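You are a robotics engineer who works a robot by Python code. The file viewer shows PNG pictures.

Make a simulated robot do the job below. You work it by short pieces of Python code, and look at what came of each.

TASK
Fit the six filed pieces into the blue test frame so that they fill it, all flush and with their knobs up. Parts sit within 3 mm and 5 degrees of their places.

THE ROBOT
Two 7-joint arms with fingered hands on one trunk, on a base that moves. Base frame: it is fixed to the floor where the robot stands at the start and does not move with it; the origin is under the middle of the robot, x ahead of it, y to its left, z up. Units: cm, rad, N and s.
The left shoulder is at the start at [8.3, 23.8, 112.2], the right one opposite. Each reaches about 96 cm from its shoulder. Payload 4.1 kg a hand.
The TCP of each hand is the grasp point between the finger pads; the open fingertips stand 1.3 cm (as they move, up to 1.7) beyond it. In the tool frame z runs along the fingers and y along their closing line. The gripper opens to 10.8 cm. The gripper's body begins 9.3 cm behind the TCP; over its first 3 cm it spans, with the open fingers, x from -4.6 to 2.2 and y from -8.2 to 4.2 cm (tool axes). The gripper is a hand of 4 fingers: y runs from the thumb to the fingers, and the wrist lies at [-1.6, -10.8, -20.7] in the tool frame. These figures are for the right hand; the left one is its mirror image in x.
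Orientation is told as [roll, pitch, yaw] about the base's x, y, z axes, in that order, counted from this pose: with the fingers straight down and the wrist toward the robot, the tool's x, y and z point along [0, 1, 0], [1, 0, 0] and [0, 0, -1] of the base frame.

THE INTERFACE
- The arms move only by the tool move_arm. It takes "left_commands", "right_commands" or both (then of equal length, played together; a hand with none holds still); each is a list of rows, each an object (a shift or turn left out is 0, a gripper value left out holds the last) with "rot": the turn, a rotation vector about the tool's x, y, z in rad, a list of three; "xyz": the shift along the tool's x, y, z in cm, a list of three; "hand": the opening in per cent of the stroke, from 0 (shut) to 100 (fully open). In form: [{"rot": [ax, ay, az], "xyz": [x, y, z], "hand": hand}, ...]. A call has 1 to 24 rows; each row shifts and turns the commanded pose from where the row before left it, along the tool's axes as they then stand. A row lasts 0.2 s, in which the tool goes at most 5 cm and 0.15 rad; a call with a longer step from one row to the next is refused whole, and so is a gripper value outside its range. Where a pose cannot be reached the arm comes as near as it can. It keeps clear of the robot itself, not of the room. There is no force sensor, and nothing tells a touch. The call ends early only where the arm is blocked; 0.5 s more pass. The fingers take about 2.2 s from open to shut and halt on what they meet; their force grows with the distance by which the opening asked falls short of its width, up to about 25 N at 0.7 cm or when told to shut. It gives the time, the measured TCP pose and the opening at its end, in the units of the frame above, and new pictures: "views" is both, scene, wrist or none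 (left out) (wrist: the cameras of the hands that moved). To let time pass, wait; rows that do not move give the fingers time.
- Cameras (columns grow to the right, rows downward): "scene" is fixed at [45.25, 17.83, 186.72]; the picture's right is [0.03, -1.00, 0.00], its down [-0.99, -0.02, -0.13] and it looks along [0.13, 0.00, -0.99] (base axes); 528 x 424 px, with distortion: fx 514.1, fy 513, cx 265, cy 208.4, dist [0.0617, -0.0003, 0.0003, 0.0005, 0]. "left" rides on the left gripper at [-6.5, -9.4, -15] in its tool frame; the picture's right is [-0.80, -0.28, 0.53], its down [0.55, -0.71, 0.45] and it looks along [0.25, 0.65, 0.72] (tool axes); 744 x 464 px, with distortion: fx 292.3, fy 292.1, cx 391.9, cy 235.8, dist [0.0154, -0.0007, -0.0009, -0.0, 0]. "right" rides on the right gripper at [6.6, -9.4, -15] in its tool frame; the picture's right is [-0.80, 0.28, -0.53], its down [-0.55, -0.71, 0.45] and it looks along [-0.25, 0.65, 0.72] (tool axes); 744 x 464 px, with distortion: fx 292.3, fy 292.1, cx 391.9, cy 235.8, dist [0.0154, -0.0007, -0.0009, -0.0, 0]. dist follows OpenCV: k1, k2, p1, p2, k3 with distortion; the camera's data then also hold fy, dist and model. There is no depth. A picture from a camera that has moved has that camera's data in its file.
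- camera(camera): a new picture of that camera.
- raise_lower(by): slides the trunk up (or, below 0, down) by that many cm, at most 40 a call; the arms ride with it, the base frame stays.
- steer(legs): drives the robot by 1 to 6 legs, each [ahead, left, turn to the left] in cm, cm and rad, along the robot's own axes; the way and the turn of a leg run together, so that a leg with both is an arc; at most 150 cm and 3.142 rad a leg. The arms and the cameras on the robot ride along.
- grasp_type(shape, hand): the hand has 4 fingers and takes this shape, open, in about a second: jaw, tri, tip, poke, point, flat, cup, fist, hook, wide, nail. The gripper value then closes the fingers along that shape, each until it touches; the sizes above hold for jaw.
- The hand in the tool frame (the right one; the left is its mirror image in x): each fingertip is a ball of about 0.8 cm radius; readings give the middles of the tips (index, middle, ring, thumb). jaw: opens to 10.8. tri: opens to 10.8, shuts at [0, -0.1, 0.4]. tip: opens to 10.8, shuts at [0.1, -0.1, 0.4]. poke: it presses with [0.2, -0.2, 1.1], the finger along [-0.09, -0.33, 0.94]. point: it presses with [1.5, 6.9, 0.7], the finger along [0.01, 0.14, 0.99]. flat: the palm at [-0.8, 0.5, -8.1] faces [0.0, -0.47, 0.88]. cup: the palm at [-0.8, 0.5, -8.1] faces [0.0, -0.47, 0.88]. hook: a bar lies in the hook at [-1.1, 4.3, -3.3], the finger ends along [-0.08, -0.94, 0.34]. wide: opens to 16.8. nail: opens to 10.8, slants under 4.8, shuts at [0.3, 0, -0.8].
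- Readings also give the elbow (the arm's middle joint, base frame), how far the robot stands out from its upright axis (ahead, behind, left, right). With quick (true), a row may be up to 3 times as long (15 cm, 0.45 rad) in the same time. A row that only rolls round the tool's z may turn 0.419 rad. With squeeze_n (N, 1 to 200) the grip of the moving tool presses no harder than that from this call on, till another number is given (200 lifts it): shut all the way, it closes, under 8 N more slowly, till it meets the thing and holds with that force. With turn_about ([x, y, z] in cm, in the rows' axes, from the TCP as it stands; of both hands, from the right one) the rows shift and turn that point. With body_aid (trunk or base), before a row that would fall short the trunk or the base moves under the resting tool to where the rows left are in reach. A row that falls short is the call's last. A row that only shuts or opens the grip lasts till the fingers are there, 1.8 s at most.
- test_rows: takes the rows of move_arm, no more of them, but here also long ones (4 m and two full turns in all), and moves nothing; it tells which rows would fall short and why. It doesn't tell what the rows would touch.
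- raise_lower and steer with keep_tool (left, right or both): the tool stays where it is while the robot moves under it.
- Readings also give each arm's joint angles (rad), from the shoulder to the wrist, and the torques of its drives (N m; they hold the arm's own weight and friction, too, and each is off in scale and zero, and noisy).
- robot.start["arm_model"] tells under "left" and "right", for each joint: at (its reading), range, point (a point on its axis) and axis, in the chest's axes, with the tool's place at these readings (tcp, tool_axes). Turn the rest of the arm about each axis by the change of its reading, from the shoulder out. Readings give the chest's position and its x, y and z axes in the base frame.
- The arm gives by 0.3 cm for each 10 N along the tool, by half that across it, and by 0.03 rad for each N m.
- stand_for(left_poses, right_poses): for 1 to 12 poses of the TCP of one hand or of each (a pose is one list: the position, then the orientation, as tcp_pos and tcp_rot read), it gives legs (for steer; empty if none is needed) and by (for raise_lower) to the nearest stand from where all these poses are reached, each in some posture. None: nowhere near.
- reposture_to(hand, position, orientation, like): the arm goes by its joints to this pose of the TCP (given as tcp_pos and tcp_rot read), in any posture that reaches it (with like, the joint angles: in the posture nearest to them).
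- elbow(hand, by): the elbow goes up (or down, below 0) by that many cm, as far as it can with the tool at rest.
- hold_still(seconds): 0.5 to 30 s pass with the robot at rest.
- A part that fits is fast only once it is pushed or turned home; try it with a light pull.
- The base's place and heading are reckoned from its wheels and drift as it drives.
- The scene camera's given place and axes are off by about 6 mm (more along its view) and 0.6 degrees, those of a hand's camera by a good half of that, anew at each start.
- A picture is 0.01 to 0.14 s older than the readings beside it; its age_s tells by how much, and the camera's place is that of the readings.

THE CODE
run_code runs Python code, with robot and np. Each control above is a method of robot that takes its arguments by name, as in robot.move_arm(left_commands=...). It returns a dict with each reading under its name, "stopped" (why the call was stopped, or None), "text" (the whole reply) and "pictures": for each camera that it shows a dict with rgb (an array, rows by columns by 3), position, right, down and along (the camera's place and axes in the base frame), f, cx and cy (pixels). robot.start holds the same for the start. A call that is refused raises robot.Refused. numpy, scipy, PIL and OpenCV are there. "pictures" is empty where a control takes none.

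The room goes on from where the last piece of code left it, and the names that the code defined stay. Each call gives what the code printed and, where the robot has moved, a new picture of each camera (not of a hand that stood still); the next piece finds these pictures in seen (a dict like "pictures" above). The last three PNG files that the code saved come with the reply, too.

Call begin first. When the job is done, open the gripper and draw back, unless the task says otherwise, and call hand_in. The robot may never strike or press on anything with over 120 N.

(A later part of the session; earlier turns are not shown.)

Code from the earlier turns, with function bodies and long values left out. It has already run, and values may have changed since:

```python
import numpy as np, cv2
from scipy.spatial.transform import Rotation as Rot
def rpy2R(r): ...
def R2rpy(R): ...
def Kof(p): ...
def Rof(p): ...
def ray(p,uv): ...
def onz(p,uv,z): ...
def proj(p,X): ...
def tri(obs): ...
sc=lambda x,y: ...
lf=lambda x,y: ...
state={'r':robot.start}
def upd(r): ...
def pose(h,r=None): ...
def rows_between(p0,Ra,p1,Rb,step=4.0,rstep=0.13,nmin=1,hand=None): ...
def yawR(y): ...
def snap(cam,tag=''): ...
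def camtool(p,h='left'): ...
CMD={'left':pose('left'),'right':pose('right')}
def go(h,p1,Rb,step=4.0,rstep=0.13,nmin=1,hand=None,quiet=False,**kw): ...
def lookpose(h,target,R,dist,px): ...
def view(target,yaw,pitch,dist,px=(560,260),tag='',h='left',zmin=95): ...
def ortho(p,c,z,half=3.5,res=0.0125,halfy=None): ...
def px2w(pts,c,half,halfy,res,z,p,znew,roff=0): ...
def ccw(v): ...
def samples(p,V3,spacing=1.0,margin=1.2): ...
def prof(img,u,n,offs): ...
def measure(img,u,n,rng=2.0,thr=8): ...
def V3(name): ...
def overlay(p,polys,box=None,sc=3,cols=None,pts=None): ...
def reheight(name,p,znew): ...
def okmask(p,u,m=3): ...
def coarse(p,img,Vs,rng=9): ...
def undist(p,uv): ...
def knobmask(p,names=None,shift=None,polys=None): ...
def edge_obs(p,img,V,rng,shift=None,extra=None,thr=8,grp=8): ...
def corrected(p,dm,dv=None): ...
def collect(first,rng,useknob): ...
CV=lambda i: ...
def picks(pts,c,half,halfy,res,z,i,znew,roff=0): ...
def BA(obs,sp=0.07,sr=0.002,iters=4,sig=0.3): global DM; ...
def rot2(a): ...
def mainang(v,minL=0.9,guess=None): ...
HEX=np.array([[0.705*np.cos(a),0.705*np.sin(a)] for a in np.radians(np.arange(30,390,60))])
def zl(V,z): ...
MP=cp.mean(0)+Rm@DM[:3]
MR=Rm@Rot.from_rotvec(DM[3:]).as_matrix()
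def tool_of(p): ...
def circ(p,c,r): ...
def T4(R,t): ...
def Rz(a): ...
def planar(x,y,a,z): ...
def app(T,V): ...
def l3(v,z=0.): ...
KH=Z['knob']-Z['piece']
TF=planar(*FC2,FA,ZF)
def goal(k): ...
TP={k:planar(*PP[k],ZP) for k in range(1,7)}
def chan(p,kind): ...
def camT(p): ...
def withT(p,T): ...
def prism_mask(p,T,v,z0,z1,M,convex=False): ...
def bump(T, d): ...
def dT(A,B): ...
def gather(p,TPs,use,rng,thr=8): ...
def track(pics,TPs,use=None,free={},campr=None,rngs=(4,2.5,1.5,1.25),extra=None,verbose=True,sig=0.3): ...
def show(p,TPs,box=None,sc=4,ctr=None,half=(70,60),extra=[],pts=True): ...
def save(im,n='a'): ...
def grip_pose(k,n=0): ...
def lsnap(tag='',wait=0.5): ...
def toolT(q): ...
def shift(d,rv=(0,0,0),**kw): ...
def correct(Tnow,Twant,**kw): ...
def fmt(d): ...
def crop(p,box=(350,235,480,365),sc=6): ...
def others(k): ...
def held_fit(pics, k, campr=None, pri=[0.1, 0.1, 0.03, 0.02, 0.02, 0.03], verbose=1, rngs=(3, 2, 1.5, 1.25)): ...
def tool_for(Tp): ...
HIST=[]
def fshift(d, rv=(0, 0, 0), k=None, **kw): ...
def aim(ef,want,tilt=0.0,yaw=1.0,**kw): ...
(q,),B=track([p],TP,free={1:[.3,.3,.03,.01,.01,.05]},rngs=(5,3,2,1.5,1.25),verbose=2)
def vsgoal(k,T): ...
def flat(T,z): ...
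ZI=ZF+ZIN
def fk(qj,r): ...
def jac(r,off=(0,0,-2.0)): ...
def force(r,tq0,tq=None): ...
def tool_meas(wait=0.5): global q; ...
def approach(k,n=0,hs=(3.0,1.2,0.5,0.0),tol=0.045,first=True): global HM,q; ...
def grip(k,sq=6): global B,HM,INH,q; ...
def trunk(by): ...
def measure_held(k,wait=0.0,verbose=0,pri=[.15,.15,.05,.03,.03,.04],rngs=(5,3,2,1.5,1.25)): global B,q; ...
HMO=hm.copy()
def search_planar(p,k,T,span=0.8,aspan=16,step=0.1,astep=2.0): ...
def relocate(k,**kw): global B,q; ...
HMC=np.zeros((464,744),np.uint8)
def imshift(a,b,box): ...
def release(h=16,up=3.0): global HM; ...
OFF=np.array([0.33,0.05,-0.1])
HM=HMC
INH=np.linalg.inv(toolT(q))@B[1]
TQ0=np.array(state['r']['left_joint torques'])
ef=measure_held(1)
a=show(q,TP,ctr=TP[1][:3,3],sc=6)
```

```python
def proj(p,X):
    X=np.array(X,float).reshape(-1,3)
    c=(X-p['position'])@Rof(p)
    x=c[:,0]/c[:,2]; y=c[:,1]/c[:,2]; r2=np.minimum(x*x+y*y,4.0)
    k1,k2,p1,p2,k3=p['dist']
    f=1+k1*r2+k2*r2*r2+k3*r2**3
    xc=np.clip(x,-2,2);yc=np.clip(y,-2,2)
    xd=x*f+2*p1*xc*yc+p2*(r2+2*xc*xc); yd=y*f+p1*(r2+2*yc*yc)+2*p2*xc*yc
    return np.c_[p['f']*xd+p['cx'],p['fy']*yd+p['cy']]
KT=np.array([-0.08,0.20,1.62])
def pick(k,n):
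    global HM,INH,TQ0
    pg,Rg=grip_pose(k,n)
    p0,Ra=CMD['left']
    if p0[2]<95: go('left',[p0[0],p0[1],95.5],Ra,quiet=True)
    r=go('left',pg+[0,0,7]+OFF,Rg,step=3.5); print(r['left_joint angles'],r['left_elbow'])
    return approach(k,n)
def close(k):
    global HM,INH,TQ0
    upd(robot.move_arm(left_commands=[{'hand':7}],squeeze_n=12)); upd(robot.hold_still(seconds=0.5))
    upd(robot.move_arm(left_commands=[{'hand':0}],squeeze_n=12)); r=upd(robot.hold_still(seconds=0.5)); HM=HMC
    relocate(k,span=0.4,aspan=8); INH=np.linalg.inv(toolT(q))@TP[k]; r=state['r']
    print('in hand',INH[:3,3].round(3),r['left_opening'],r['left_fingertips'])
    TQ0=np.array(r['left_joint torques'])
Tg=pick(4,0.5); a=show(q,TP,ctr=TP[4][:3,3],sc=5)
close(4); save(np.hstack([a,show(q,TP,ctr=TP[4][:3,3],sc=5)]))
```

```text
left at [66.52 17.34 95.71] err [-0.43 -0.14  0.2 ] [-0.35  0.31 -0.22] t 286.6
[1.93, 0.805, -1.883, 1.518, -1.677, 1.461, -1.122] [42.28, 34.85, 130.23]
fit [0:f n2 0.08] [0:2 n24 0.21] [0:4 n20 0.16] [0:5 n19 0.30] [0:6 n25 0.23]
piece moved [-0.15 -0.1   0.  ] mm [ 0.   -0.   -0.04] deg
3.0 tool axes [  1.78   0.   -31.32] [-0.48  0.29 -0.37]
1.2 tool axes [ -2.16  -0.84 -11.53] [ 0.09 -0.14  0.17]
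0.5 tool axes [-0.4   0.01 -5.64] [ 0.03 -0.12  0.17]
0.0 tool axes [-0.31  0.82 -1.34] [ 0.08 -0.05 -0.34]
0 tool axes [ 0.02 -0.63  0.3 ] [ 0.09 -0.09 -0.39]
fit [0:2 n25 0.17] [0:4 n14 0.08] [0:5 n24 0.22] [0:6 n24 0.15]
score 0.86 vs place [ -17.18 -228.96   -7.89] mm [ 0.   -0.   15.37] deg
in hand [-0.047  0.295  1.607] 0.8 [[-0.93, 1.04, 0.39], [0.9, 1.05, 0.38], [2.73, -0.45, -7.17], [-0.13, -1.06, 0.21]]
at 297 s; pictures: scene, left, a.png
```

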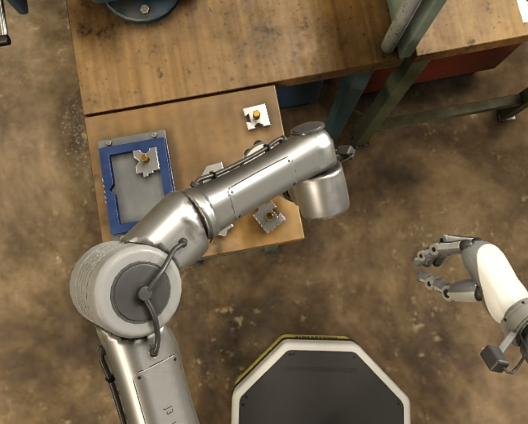

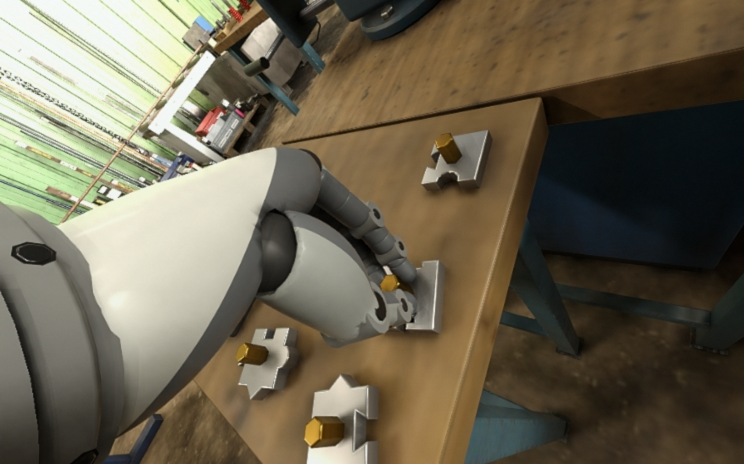

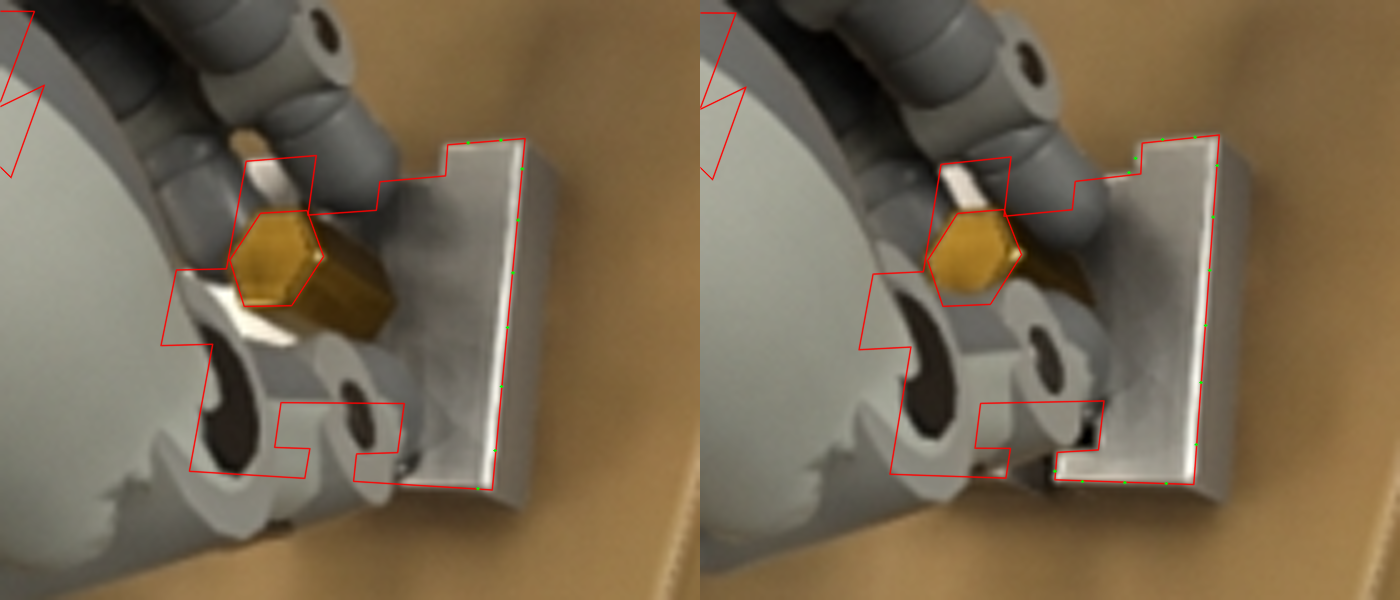

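```python
def path(wps,quiet=True):
    # several waypoints (pos,R,step,rstep) in one call
    p0,Ra=CMD['left']; rows=[]
    for p1,Rb,st,rs in wps:
        rows+=rows_between(p0,Ra,np.array(p1,float),Rb,st,rs); p0,Ra=np.array(p1,float),Rb
    for i in range(0,len(rows),24):
        r=upd(robot.move_arm(left_commands=rows[i:i+24]))
        if r['stopped'] or 'short' in r['text']:
            print('STOPPED',r['stopped'],r['text']); CMD['left']=pose('left'); raise RuntimeError('stopped')
    CMD['left']=(p0,Ra); return r
def carry(k,off=(0,0),h=3.0):
    p0,Ra=CMD['left']; Tt=tool_for(goal(k)@planar(*off,0,0)); pt=Tt[:3,3]+OFF; Rt=Tt[:3,:3]; zc=pt[2]+5.0
    rv=Rot.from_matrix(Rt@Ra.T).as_rotvec()
    path([(p0+[0,0,1.0],Ra,0.5,.1),([p0[0],p0[1],zc],Ra,1.6,.1),([pt[0],pt[1],zc],Rt,2.8,0.13),(pt+[0,0,h],Rt,1.0,.1)])
def hop(d,rv=(0,0,0),up=0.25):
    Rf=TF[:3,:3]; d=Rf@np.array(d,float); rv=Rf@np.array(rv,float); p0,Ra=CMD['left']
    d=d+np.cross(rv,-(Ra@INH[:3,3])); Rb=Rot.from_rotvec(rv).as_matrix()@Ra
    path([(p0+d+[0,0,up],Rb,1,.1),(p0+d,Rb,1,.1)])
def align(k,want,yaw=0.0,tol=0.03,n=8):
    global ef
    for i in range(n):
        e=np.array(want)-ef[:3]; ey=yaw-ef[5]
        if abs(e[0])<tol and abs(e[1])<tol and abs(e[2])<0.09 and abs(ey)<0.011: return True
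        g=np.where(np.abs(e)>0.1,1.0,0.65)
        hop(e*g,[0,0,ey*(0.9 if abs(ey)>0.006 else 0)]); ef=measure_held(k)
    return False
carry(4,(-0.15,0)); TQ0=np.array(state['r']['left_joint torques'])
ef=measure_held(4); a=show(q,B,ctr=B[4][:3,3],sc=5)
aim(ef,[-0.15,0,1.45],step=0.5); ef=measure_held(4)
print(align(4,[-0.15,0,1.35]))
save(np.hstack([a,show(q,B,ctr=B[4][:3,3],sc=5)]))
```

```text
301.5 piece [-2.42 -0.71 29.68] mm [0.   2.71 0.94] deg | slip [-0.01  0.03 -0.17] mm [0.49 2.53 0.7 ] deg | t-c [-4.2 -0.4  0.9] | F [0. 0. 0.]
303.6 piece [-0.61 -0.21 15.2 ] mm [ 0.05  3.52 -0.19] deg | slip [-0.41  0.07 -0.24] mm [0.64 3.16 0.61] deg | t-c [-2.8 -0.6  1.6] | F [-0.   0.2  0.3]
304.4 piece [-1.01 -0.55 14.37] mm [-0.49  3.06 -0.08] deg | slip [-0.21 -0.1  -0.15] mm [-0.03  2.55  0.72] deg | t-c [-2.8 -1.   2.4] | F [ 0.1 -0.1 -0.2]
305.4 piece [-2.08 -0.11 12.92] mm [-0.29  2.99  0.4 ] deg | slip [-0.28 -0.02 -0.17] mm [0.15 2.52 1.19] deg | t-c [-3.5 -1.   1.6] | F [0.2 0.  0.2]
306.2 piece [-1.28  0.24 12.89] mm [-0.52  3.01 -0.43] deg | slip [-0.27 -0.08 -0.15] mm [0.   2.47 0.83] deg | t-c [-3.1 -0.6  1.1] | F [ 0.3  0.1 -0.4]
True
at 306 s; pictures: scene, left, a.png
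```

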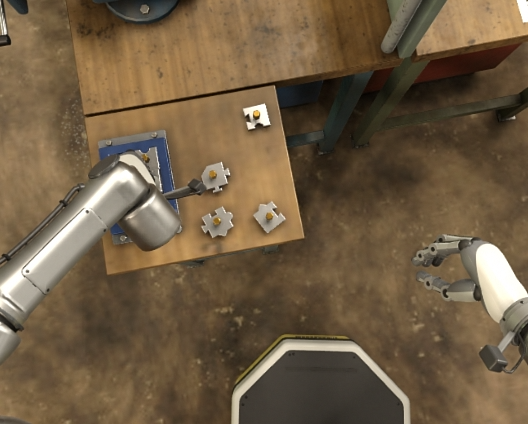

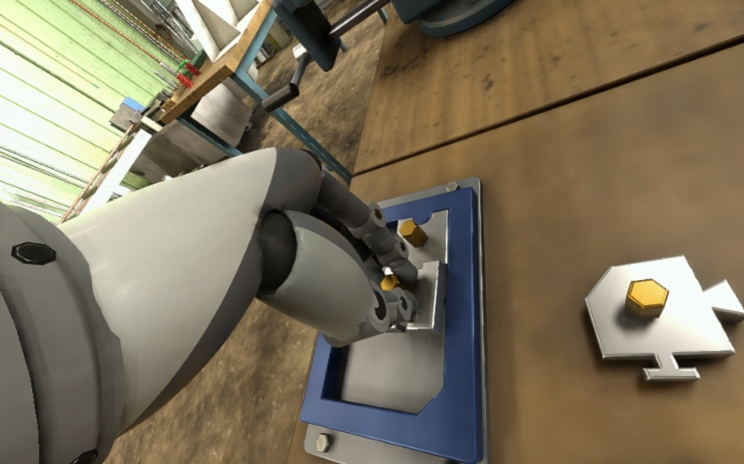

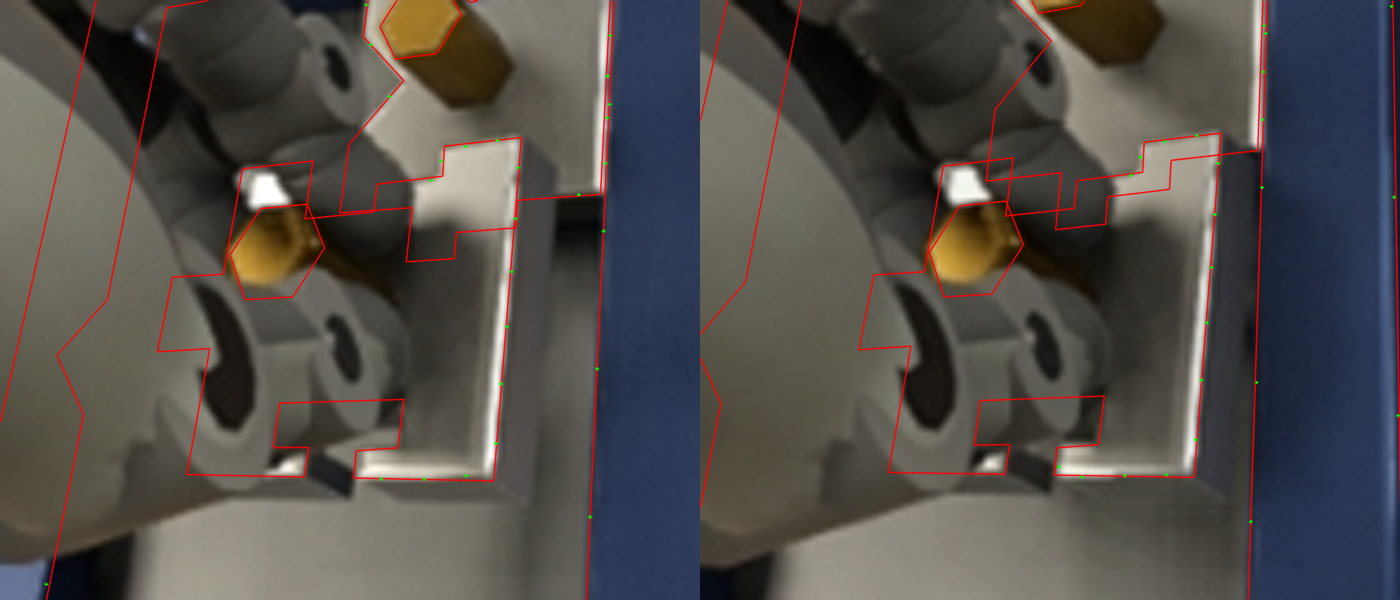

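```python
gather0=gather
HELD=None
def gather(p,TPs,use,rng,thr=8):
    obs=gather0(p,TPs,use,rng,thr)
    if HELD in use and p['cam']=='left':
        T=TPs[HELD]; L=l3(HEX*0.99,KH); V=app(T,L); pp=dict(p); 
        M=np.zeros((464,744),np.uint8); M[289:,:]=1; pp['mask']=M
        for ei,qq,ww in edge_obs(pp,chan(p,'knob'),V,min(rng,2.5),None,None,15,grp=3):
            mid=(V[ei]+V[(ei+1)%6])/2; nrm=mid-V.mean(0)
            if nrm@(p['position']-mid)<-0.5: obs.append((HELD,L[ei],L[(ei+1)%6],qq,ww*0.8))
    return obs
def withT(p,T):
    for kd in ('piece','frame','knob'): chan(p,kd)
    q=dict(p); q['position']=T[:3,3].copy(); q['right'],q['down'],q['along']=T[:3,:3].T.copy(); return q
HELD=4
ef=measure_held(4,verbose=2,pri=[.15,.15,.04,.06,.06,.04])
save(show(q,B,ctr=B[4][:3,3],sc=9,half=(50,50)))
```

```text
fit [0:f n51 0.21] [0:1 n13 0.26] [0:3 n61 0.29] [0:4 n19 0.18]
 cam 0 [-0.001  0.031  0.006 -0.002 -0.     0.   ] sd [0.026 0.024 0.012 0.001 0.001 0.   ]
 piece 4 [-0.047 -0.048 -0.011 -0.039  0.054  0.023] sd [0.022 0.043 0.04  0.032 0.013 0.009]
306.2 piece [-1.58 -0.08 12.93] mm [-2.05  3.97  0.06] deg | slip [-0.56 -0.43  0.  ] mm [-1.45  3.48  1.33] deg | t-c [-3.1 -0.6  1. ] | F [ 0.3  0.1 -0.4]
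at 306 s; pictures: a.png
```

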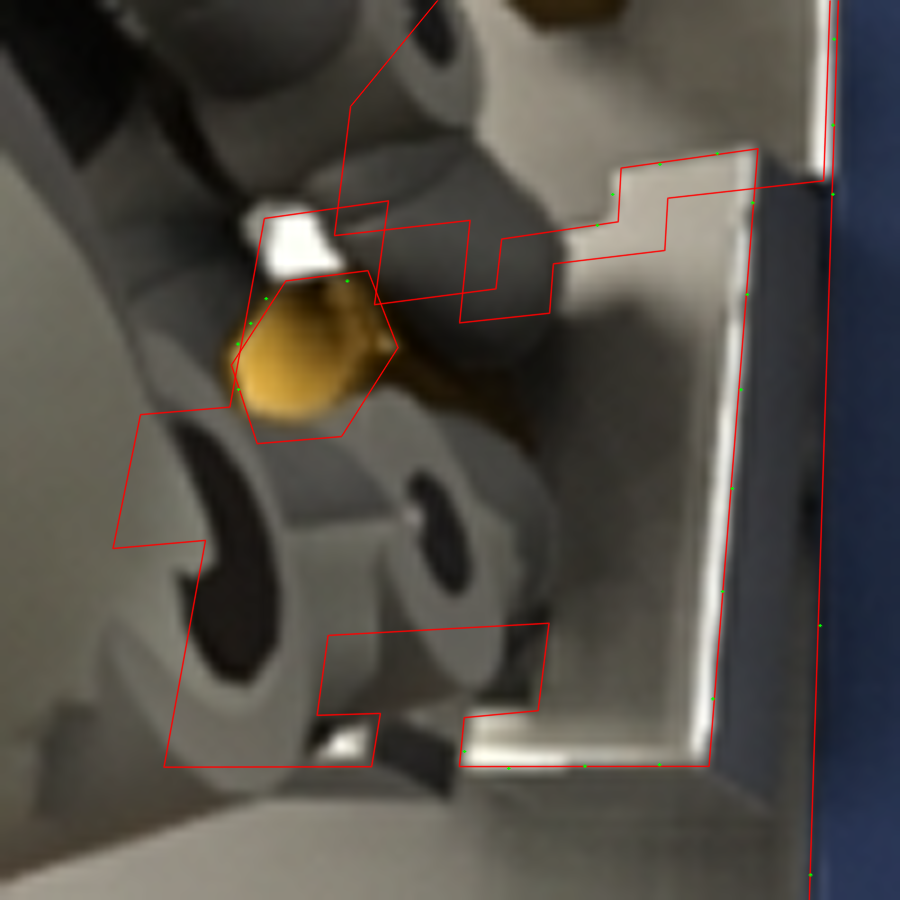

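```python
def held_fit(pics,k,campr=None,pri=[.1,.12,.04,.06,.02,.04],verbose=1,rngs=(3,2,1.5,1.25)):
    global HELD
    HELD=k
    T=dict(TP); T[k]=toolT(pics[0])@INH
    (q0,),_=track(pics[:1],T,use=others(k),verbose=0)
    T[k]=toolT(q0)@INH; Mi=np.linalg.inv(T4(MR,MP))
    def extra(C,B):
        Tt=C[0]@Mi; d=dT(B[k],Tt@INH); Rt=Tt[:3,:3]; return np.r_[Rt.T@d[:3],Rt.T@d[3:]]/np.array(pri)
    out,B=track([q0]+pics[1:],T,free={k:[1,1,1,.2,.2,.2]},extra=extra,campr=[(0.1,0.003)]+(campr or [(0.15,0.004)]*(len(pics)-1)),verbose=verbose,rngs=rngs)
    HELD=None
    return out,B
def measure_held(k,wait=0.0,verbose=0,pri=[.1,.12,.04,.06,.02,.04],rngs=(4,3,2,1.5,1.25)):
    global q,B
    p=lsnap(f'held{k}',wait); (q,),B=held_fit([p],k,verbose=verbose,pri=pri,rngs=rngs)
    ch=dT(B[k],toolT(q)@INH); ef=vsgoal(k,B[k]); Rf=TF[:3,:3]; Rt=toolT(q)[:3,:3]
    Tc=T4(CMD['left'][1],CMD['left'][0]); te=dT(toolT(q),Tc); r=state['r']
    HIST.append((k,Tc,toolT(q),B[k],r['left_joint angles']))
    print(r['t'],'piece',fmt(ef),'| slip(tool)',fmt(np.r_[Rt.T@ch[:3],Rt.T@ch[3:]]),'| t-c',np.round(Rf.T@te[:3]*10,1),'| F',force(r,TQ0).round(1))
    return ef
def zero():
    global TQ0
    TQ0=np.array(state['r']['left_joint torques'])
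def level(k,g=1.0):
    global ef
    hop([0,0,0],[-g*ef[3],-g*ef[4],0]); zero(); ef=measure_held(k)
ef=measure_held(4)
level(4)
ok=align(4,[-0.15,0,1.3]); print(ok)
a=show(q,B,ctr=B[4][:3,3],sc=5)
if ok:
    zero(); trunk(-0.6); ef=measure_held(4,wait=0.5)
save(np.hstack([a,show(q,B,ctr=B[4][:3,3],sc=5)]))
```

```text
306.2 piece [-1.56 -0.1  12.96] mm [-2.15  3.99  0.03] deg | slip(tool) [-0.15 -0.7   0.01] mm [ 3.83  0.18 -1.32] deg | t-c [-3.1 -0.6  1.1] | F [ 0.3  0.1 -0.4]
307.1 piece [-2.6  -0.36 13.25] mm [ 0.47 -1.1  -0.36] deg | slip(tool) [-0.22 -0.47  0.02] mm [ 3.03  0.1  -1.02] deg | t-c [-4.5 -0.9  1.3] | F [0. 0. 0.]
308.1 piece [-1.28 -0.04 12.66] mm [ 0.38 -0.9  -0.14] deg | slip(tool) [-0.23 -0.64  0.02] mm [ 3.24  0.04 -1.22] deg | t-c [-4.1 -0.7  0.9] | F [ 0.1 -0.2 -0.4]
True
309.4 piece [-0.85 -0.5   7.44] mm [ 0.64 -1.18  0.16] deg | slip(tool) [-0.17 -0.54  0.03] mm [ 2.87  0.1  -1.48] deg | t-c [-3.7 -1.3  1.7] | F [-1.   0.5  1.6]
at 309 s; pictures: scene, right, left, a.png
```

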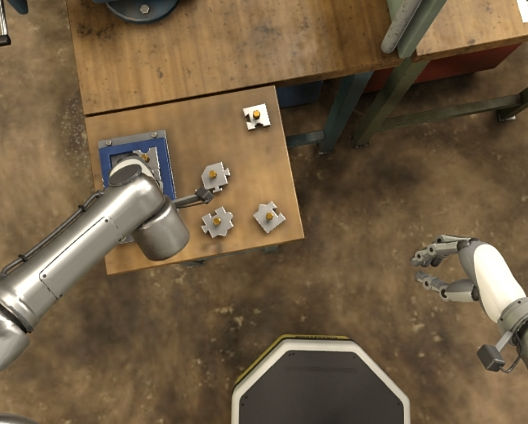

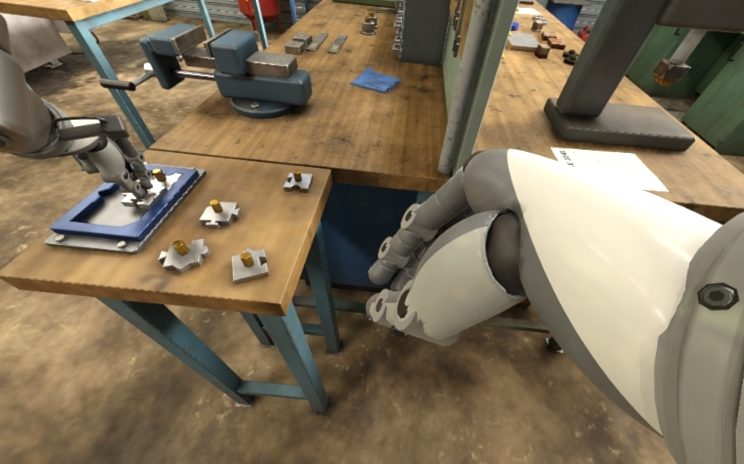

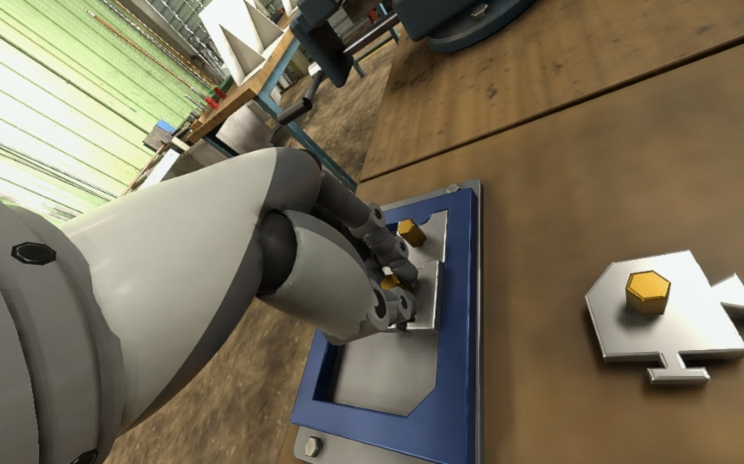

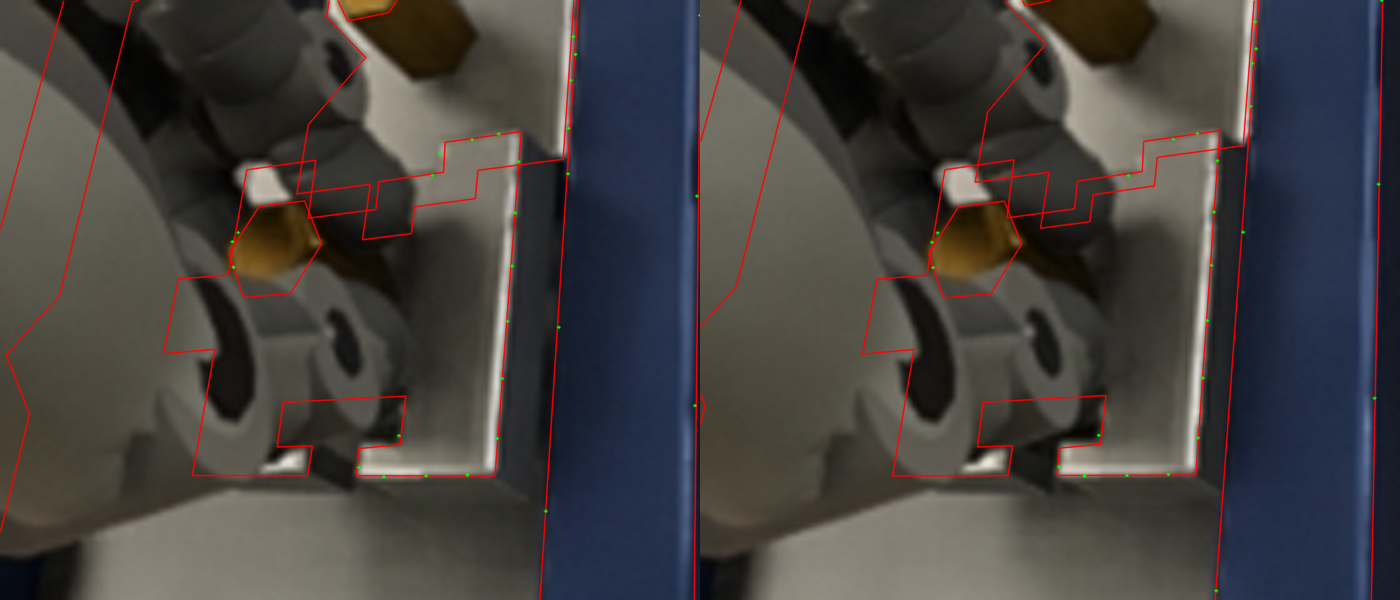

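```python
trunk(-0.72); ef=measure_held(4,wait=0.5)
if ef[2]<0.2:
    fshift([-ef[0]+0.07,-ef[1],-0.05]); ef=measure_held(4)
    a=show(q,B,ctr=B[4][:3,3],sc=5)
    upd(robot.move_arm(left_commands=[{'hand':8}])); upd(robot.hold_still(seconds=0.5))
    upd(robot.move_arm(left_commands=[{'hand':16}])); upd(robot.hold_still(seconds=0.5)); HM=HMO
    trunk(1.32); shift([0,0,4],step=1.5,quiet=True)
    TP[4]=goal(4)
    def check(ks,tg=None,yaw=30):
        global q,B
        tg=TF[:3,3] if tg is None else tg
        view(tg,yaw,18,23.5,px=(590,260),tag='chk',zmin=93)
        p=lsnap('chk',0)
        (q,),B=track([p],TP,free={k:[.1,.1,.001,.0001,.0001,.03] for k in ks},rngs=(3,2,1.5,1.25))
        for k in ks: TP[k]=B[k]; print(k,fmt(vsgoal(k,B[k])))
    check([1,4])
    save(a); save(ortho(q,TF[:2,3],ZI,half=9,halfy=7,res=0.016),'b')
```

```text
310.8 piece [-0.71 -0.25  0.19] mm [ 0.45 -0.42 -0.39] deg | slip(tool) [-0.01 -0.53  0.04] mm [ 3.59  0.31 -0.98] deg | t-c [-3.5 -1.2  1.7] | F [-0.4  0.3  2.9]
311.5 piece [0.01 0.01 0.04] mm [ 0.4   0.13 -0.14] deg | slip(tool) [ 0.1  -0.79  0.07] mm [ 4.1   0.45 -1.18] deg | t-c [-3.9 -1.2  2.1] | F [-1.8 -0.2  3.7]
left at [60.57 54.17 93.89] err [-0.21 -0.1   0.32] [-0.46 -0.08 -0.01] t 317.9
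fit [0:f n68 0.30] [0:1 n27 0.17] [0:4 n47 0.22]
1 [ 0.96 -0.08  0.  ] mm [ 0.    0.   -0.07] deg
4 [-0.11  0.25 -0.  ] mm [-0.    0.   -0.59] deg
at 318 s; pictures: scene, right, left, a.png, b.png
```

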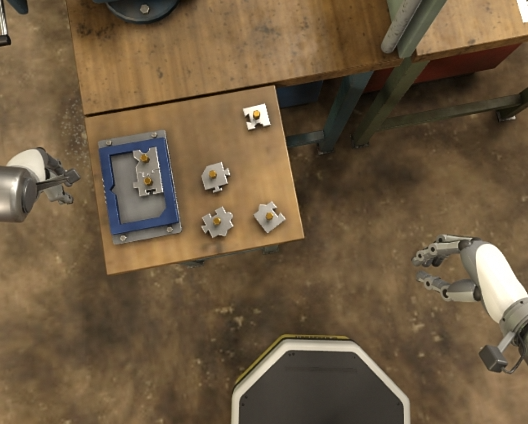

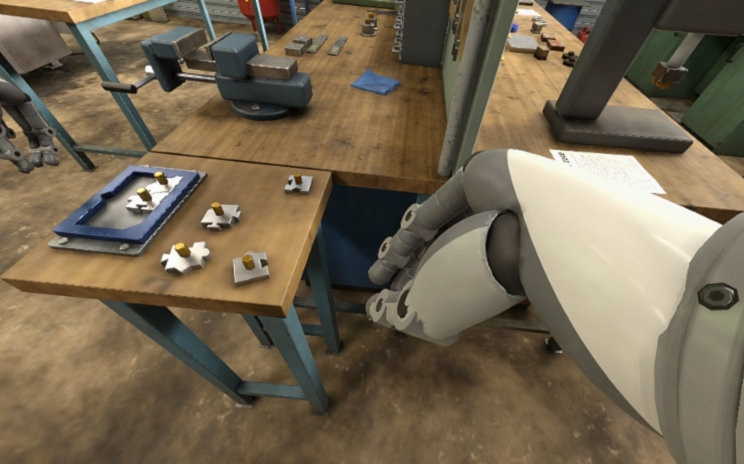

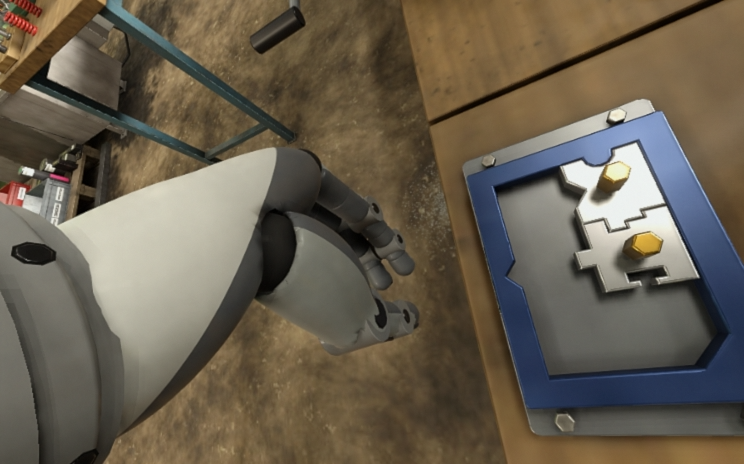

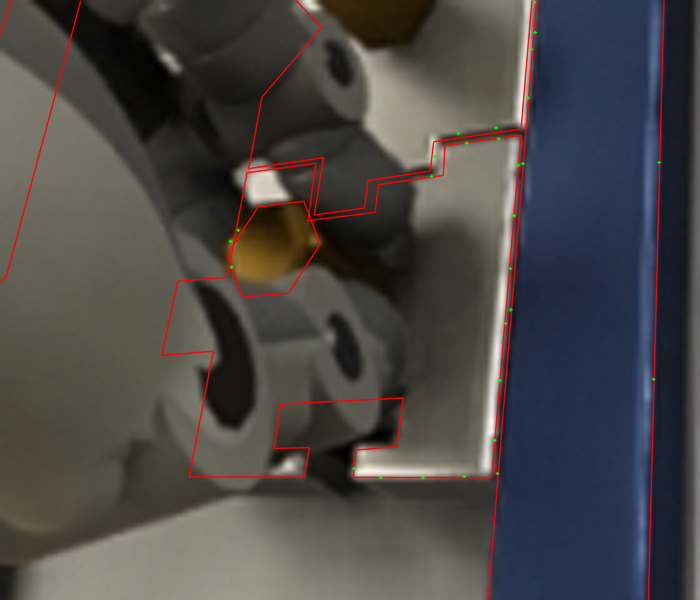

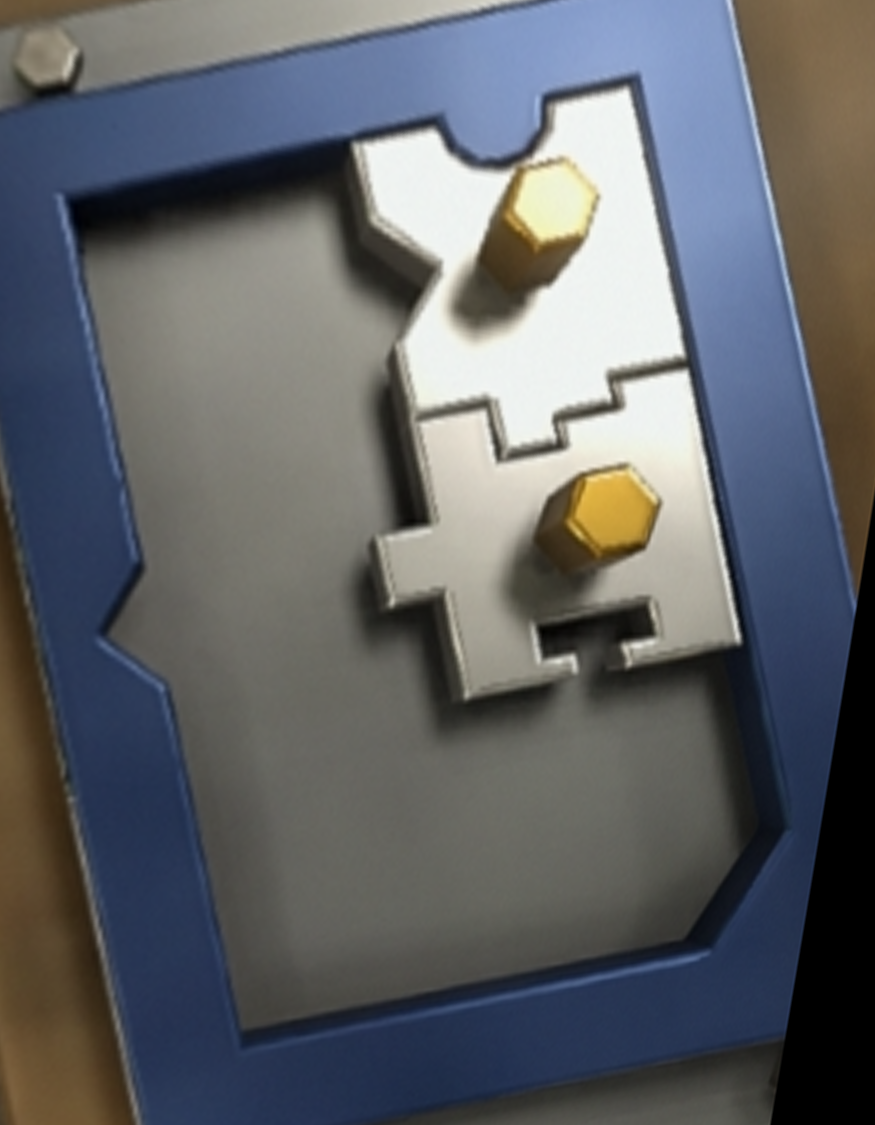

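```python
TP[1]=goal(1)@planar(0.015,-0.01,0,0); TP[4]=goal(4)@planar(-0.015,0.01,-0.004,0)
pg,Rg=grip_pose(6,0.5)
print(robot.test_rows(left_commands=rows_between(*CMD['left'],pg+[0,0,7],Rg,step=8,rstep=0.3)+rows_between(pg+[0,0,7],Rg,pg,Rg,step=8))['text'])
OFF=np.array([0.35,0.08,-0.12])
Tg=pick(6,0.5); a=show(q,TP,ctr=TP[6][:3,3],sc=5)
close(6); save(np.hstack([a,show(q,TP,ctr=TP[6][:3,3],sc=5)]))
```

```text
every row is in reach
left fingertips at the last pose, as now bent (base frame): [[56.3, 18.2, 88.4], [55.6, 16.4, 88.5], [57.2, 13.9, 94.9], [59.0, 16.1, 88.6]]
left at [57.94 16.75 95.8 ] err [-0.24 -0.23  0.31] [-0.28  0.23 -0.3 ] t 323.2
[1.892, 0.721, -2.084, 1.253, -0.761, 1.763, 0.223] [43.7, 32.65, 127.83]
fit [0:f n26 0.23] [0:3 n54 0.18] [0:4 n23 0.37] [0:5 n29 0.24] [0:6 n16 0.16]
piece moved [0.02 0.53 0.  ] mm [ 0.    0.   -0.26] deg
3.0 tool axes [  1.64  -1.69 -32.22] [-0.1   0.28 -0.18]
1.2 tool axes [ -0.37   0.31 -10.79] [-0.05 -0.17  0.09]
0.5 tool axes [ 0.99  0.16 -5.59] [-0.04 -0.17  0.07]
0.0 tool axes [-0.45  0.57  0.14] [-0.07 -0.21  0.07]
0 tool axes [-0.43 -0.01  0.38] [-0.04 -0.17  0.07]
fit [0:f n25 0.19] [0:3 n58 0.31] [0:4 n15 0.32] [0:5 n33 0.18] [0:6 n15 0.16]
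score 0.84 vs place [-154.3  -259.68   -7.89] mm [  0.    -0.   117.84] deg
in hand [-0.083  0.369  1.567] 0.84 [[-0.91, 1.13, 0.38], [0.97, 0.94, 0.4], [2.78, -0.36, -7.13], [-0.1, -0.98, 0.22]]
at 334 s; pictures: scene, left, a.png
```

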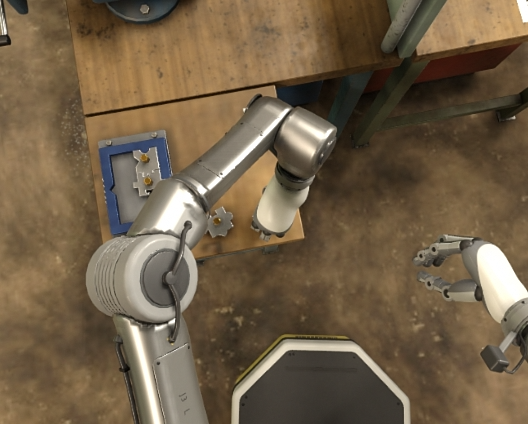

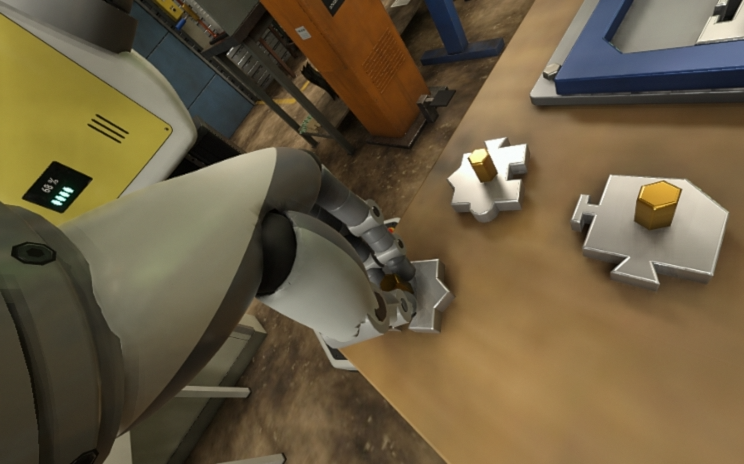

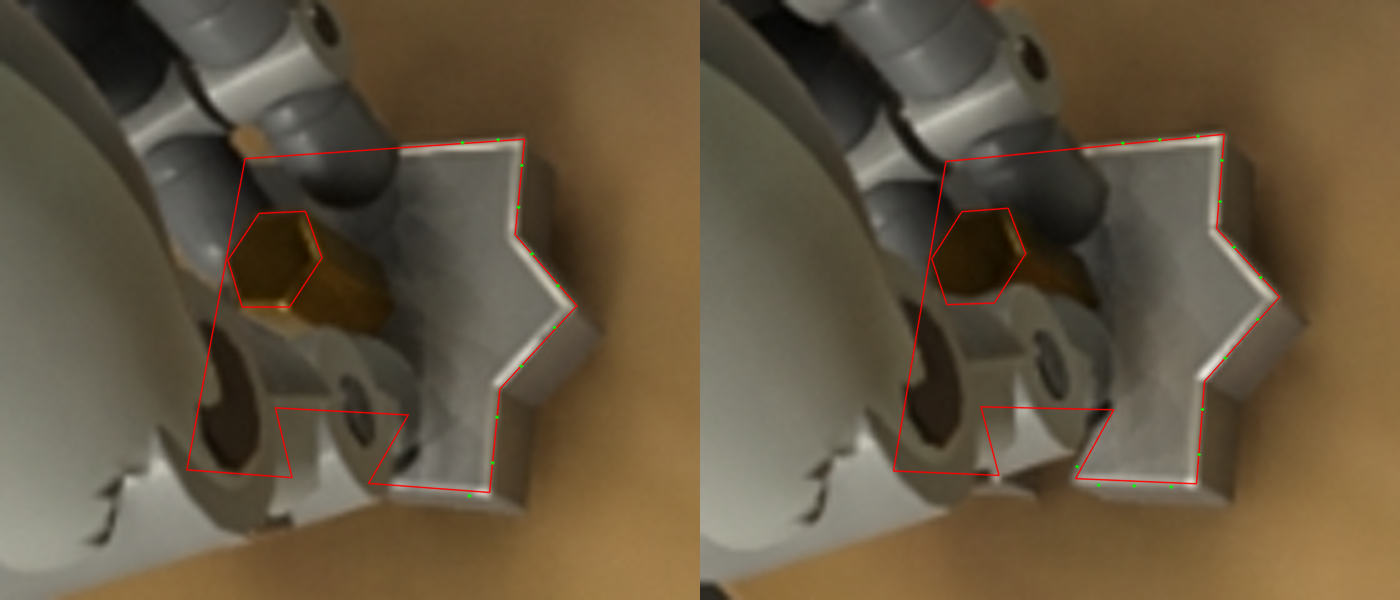

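```python
KT=np.array([-0.07,0.28,1.62])
want=[-0.04,0.0]
carry(6,want); zero()
ef=measure_held(6); a=show(q,B,ctr=B[6][:3,3],sc=5)
aim(ef,want+[1.6],step=0.5,tilt=0.85); zero(); ef=measure_held(6)
ok=align(6,want+[1.3]); print(ok)
save(np.hstack([a,show(q,B,ctr=B[6][:3,3],sc=5)]))
```

```text
340.1 piece [-0.53 -3.73 31.09] mm [-2.38  2.46  1.19] deg | slip(tool) [-0.31 -1.4  -0.1 ] mm [ 3.31 -0.45 -1.27] deg | t-c [-2.7 -2.7  2.2] | F [0. 0. 0.]
341.4 piece [-0.82  0.85 15.54] mm [-0.12  0.08  0.09] deg | slip(tool) [-0.22 -1.27 -0.06] mm [ 2.73 -0.46 -1.  ] deg | t-c [-3.1 -2.1  1.8] | F [0. 0. 0.]
342.4 piece [-0.54  0.59 13.38] mm [-0.03  0.18  0.07] deg | slip(tool) [-0.21 -1.26 -0.06] mm [ 2.69 -0.39 -0.99] deg | t-c [-3.1 -1.8  2.2] | F [-0.3 -0.2  0.1]
343.2 piece [-0.52 -1.12 12.29] mm [-0.15  0.19  0.14] deg | slip(tool) [-0.24 -1.3  -0.1 ] mm [ 2.89 -0.47 -1.07] deg | t-c [-3.2 -3.1  1.3] | F [ 0.2  0.1 -0.7]
344.1 piece [-0.89  0.77 13.46] mm [ 0.09 -0.09  0.02] deg | slip(tool) [-0.2  -1.24 -0.06] mm [ 2.51 -0.4  -0.92] deg | t-c [-3.6 -2.4  2.1] | F [-0.7  0.   0.7]
345.1 piece [-1.09  0.96 11.69] mm [0.05 0.16 0.04] deg | slip(tool) [-0.22 -1.24 -0.05] mm [ 2.64 -0.41 -0.97] deg | t-c [-4.1 -1.7  0.6] | F [-0.1  0.1 -0.1]
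345.9 piece [-1.71  1.05 12.84] mm [ 0.51 -1.15  2.08] deg | slip(tool) [ 0.2  -1.09 -0.08] mm [ 1.3  -0.55 -3.04] deg | t-c [-5.2 -1.4  0.4] | F [-0.1 -0.   0.1]
346.9 piece [ 0.4   0.19 13.81] mm [ 0.33 -0.78 -0.08] deg | slip(tool) [ 0.24 -1.12 -0.13] mm [ 1.55 -0.55 -3.03] deg | t-c [-4.2 -1.2  1.2] | F [-0.7  0.1  0.6]
347.8 piece [ 0.95  0.22 12.25] mm [ 0.55 -1.17  0.36] deg | slip(tool) [ 0.2  -1.1  -0.09] mm [ 1.17 -0.53 -3.43] deg | t-c [-3.2 -1.   0.2] | F [-0.3  0.2 -0.2]
348.6 piece [-0.5   0.55 13.79] mm [ 0.17 -0.98  0.4 ] deg | slip(tool) [ 0.03 -1.13 -0.13] mm [ 1.4  -0.75 -3.46] deg | t-c [-3.3 -0.4  1.2] | F [-0.8  0.2  1.2]
False
at 349 s; pictures: scene, left, a.png
```

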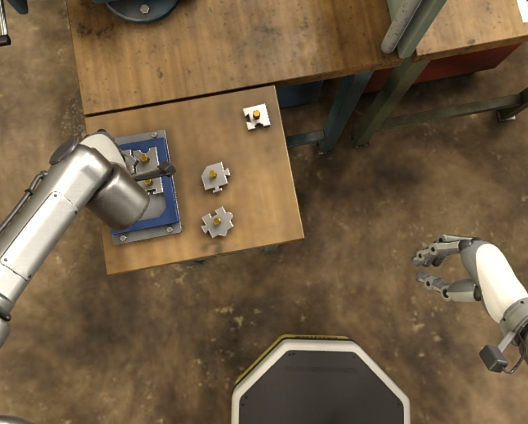

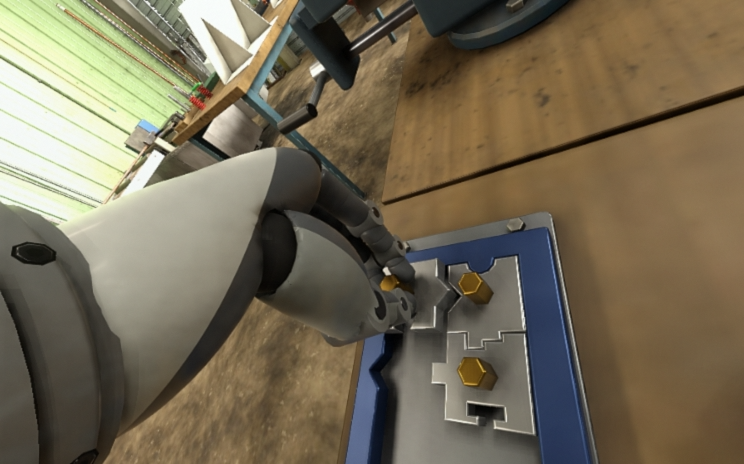

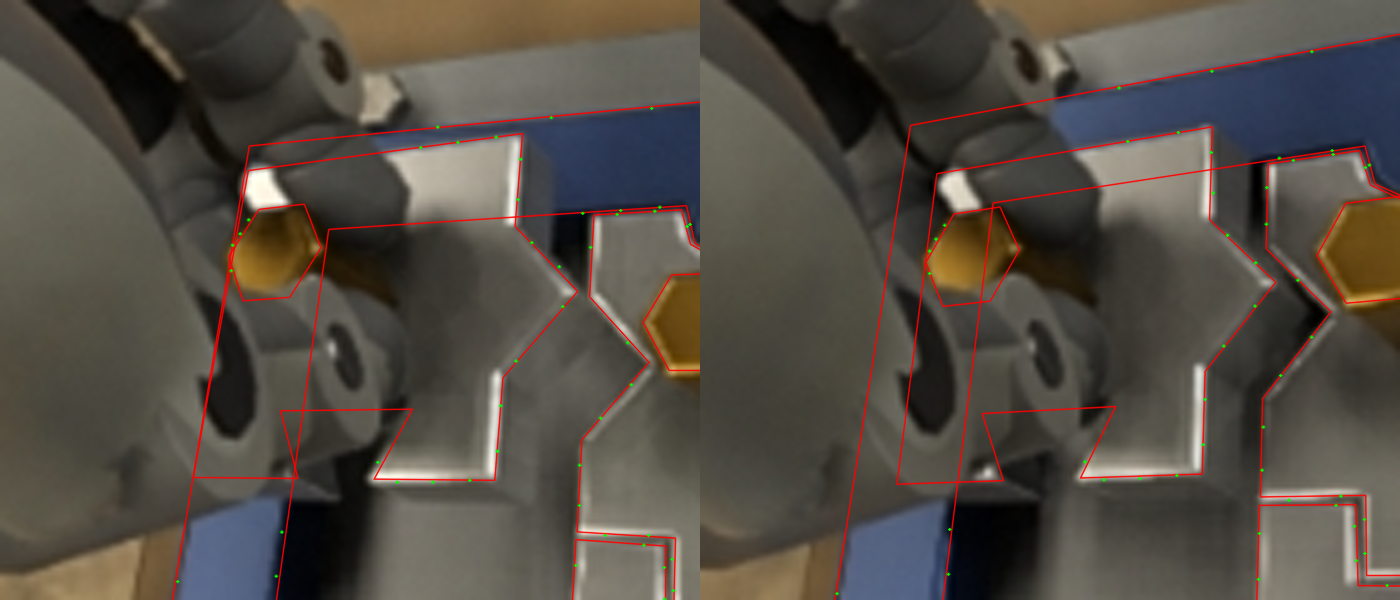

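```python
def align(k,want,yaw=0.0,tol=(0.03,0.03),n=10,ytol=0.012):
    global ef
    for i in range(n+1):
        e=np.array(want)-ef[:3]; ey=yaw-ef[5]
        if abs(e[0])<tol[0] and abs(e[1])<tol[1] and abs(e[2])<0.13 and abs(ey)<ytol: return True
        if i==n: break
        g=np.where(np.abs(e)>0.15,0.9,0.5)
        hop(e*g,[0,0,ey*(0.8 if abs(ey)>0.008 else 0)]); ef=measure_held(k)
    return False
ok=align(6,[-0.05,-0.015,1.3],tol=(0.04,0.03)); print(ok)
a=show(q,B,ctr=B[6][:3,3],sc=5)
if ok:
    zero(); dz=ef[2]-0.72; trunk(-dz); DZ=dz; ef=measure_held(6,wait=0.5)
save(np.hstack([a,show(q,B,ctr=B[6][:3,3],sc=5)]))
```

```text
349.6 piece [-0.02 -0.42 12.91] mm [ 0.25 -0.68 -1.39] deg | slip(tool) [-0.1  -1.12 -0.17] mm [ 1.7  -0.61 -1.67] deg | t-c [-2.9 -0.9  0.7] | F [-0.3  0.2  0.2]
350.4 piece [-0.82 -1.71 13.55] mm [ 0.26 -0.78 -1.02] deg | slip(tool) [-0.27 -1.06 -0.19] mm [ 1.52 -0.72 -1.58] deg | t-c [-3.6 -2.2  1.3] | F [-0.9  0.4  1.1]
351.4 piece [-0.53  1.08 13.26] mm [ 0.5  -1.82 -0.25] deg | slip(tool) [-0.25 -0.96 -0.14] mm [ 0.74 -0.64 -1.32] deg | t-c [-3.7 -0.8  1.3] | F [-0.3  0.2  0.6]
352.2 piece [-1.36 -0.34 13.25] mm [ 0.51 -1.89 -0.2 ] deg | slip(tool) [-0.23 -0.93 -0.18] mm [ 0.73 -0.71 -1.42] deg | t-c [-4.6 -1.7  1.4] | F [-0.2  0.2  0.5]
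353.1 piece [-0.72  0.23 13.05] mm [ 0.17 -1.14 -0.04] deg | slip(tool) [-0.15 -0.92 -0.18] mm [ 1.49 -0.65 -1.55] deg | t-c [-4.3 -1.3  1.3] | F [-0.8  0.3  0.7]
354.1 piece [-0.29 -0.54 13.32] mm [ 0.07 -0.78 -0.58] deg | slip(tool) [-0.55 -1.12 -0.14] mm [ 1.87 -0.64 -1.01] deg | t-c [-4.  -1.4  1.7] | F [-0.4  0.2  0.6]
354.9 piece [-0.64  0.45 12.19] mm [ 0.49 -0.69 -0.21] deg | slip(tool) [-0.54 -1.05 -0.14] mm [ 1.87 -0.62 -0.85] deg | t-c [-4.3 -0.8  0.7] | F [ 0.1 -0.  -0.5]
355.9 piece [ 0.43 -0.22 12.8 ] mm [ 0.77 -1.23 -0.15] deg | slip(tool) [-0.59 -1.06 -0.12] mm [ 1.25 -0.59 -0.94] deg | t-c [-3.3 -1.1  0.9] | F [-0.2  0.  -0.2]
356.8 piece [-0.85 -0.59 12.42] mm [ 0.75 -1.51 -0.12] deg | slip(tool) [-0.55 -1.05 -0.13] mm [ 1.17 -0.67 -0.96] deg | t-c [-4.2 -1.5  0.4] | F [-0.5 -0.   1. ]
357.6 piece [-0.24 -0.19 12.02] mm [ 0.41 -0.95 -0.13] deg | slip(tool) [-0.51 -1.04 -0.17] mm [ 1.73 -0.8  -0.94] deg | t-c [-3.7 -1.4 -0.3] | F [-0.  -0.  -0.2]
True
359.0 piece [-0.28 -0.13  7.41] mm [ 0.45 -0.77  0.25] deg | slip(tool) [-0.62 -1.11 -0.13] mm [ 2.01 -0.71 -1.35] deg | t-c [-3.7 -1.2 -0.1] | F [-0.4 -0.   0.3]
at 359 s; pictures: scene, right, left, a.png
```

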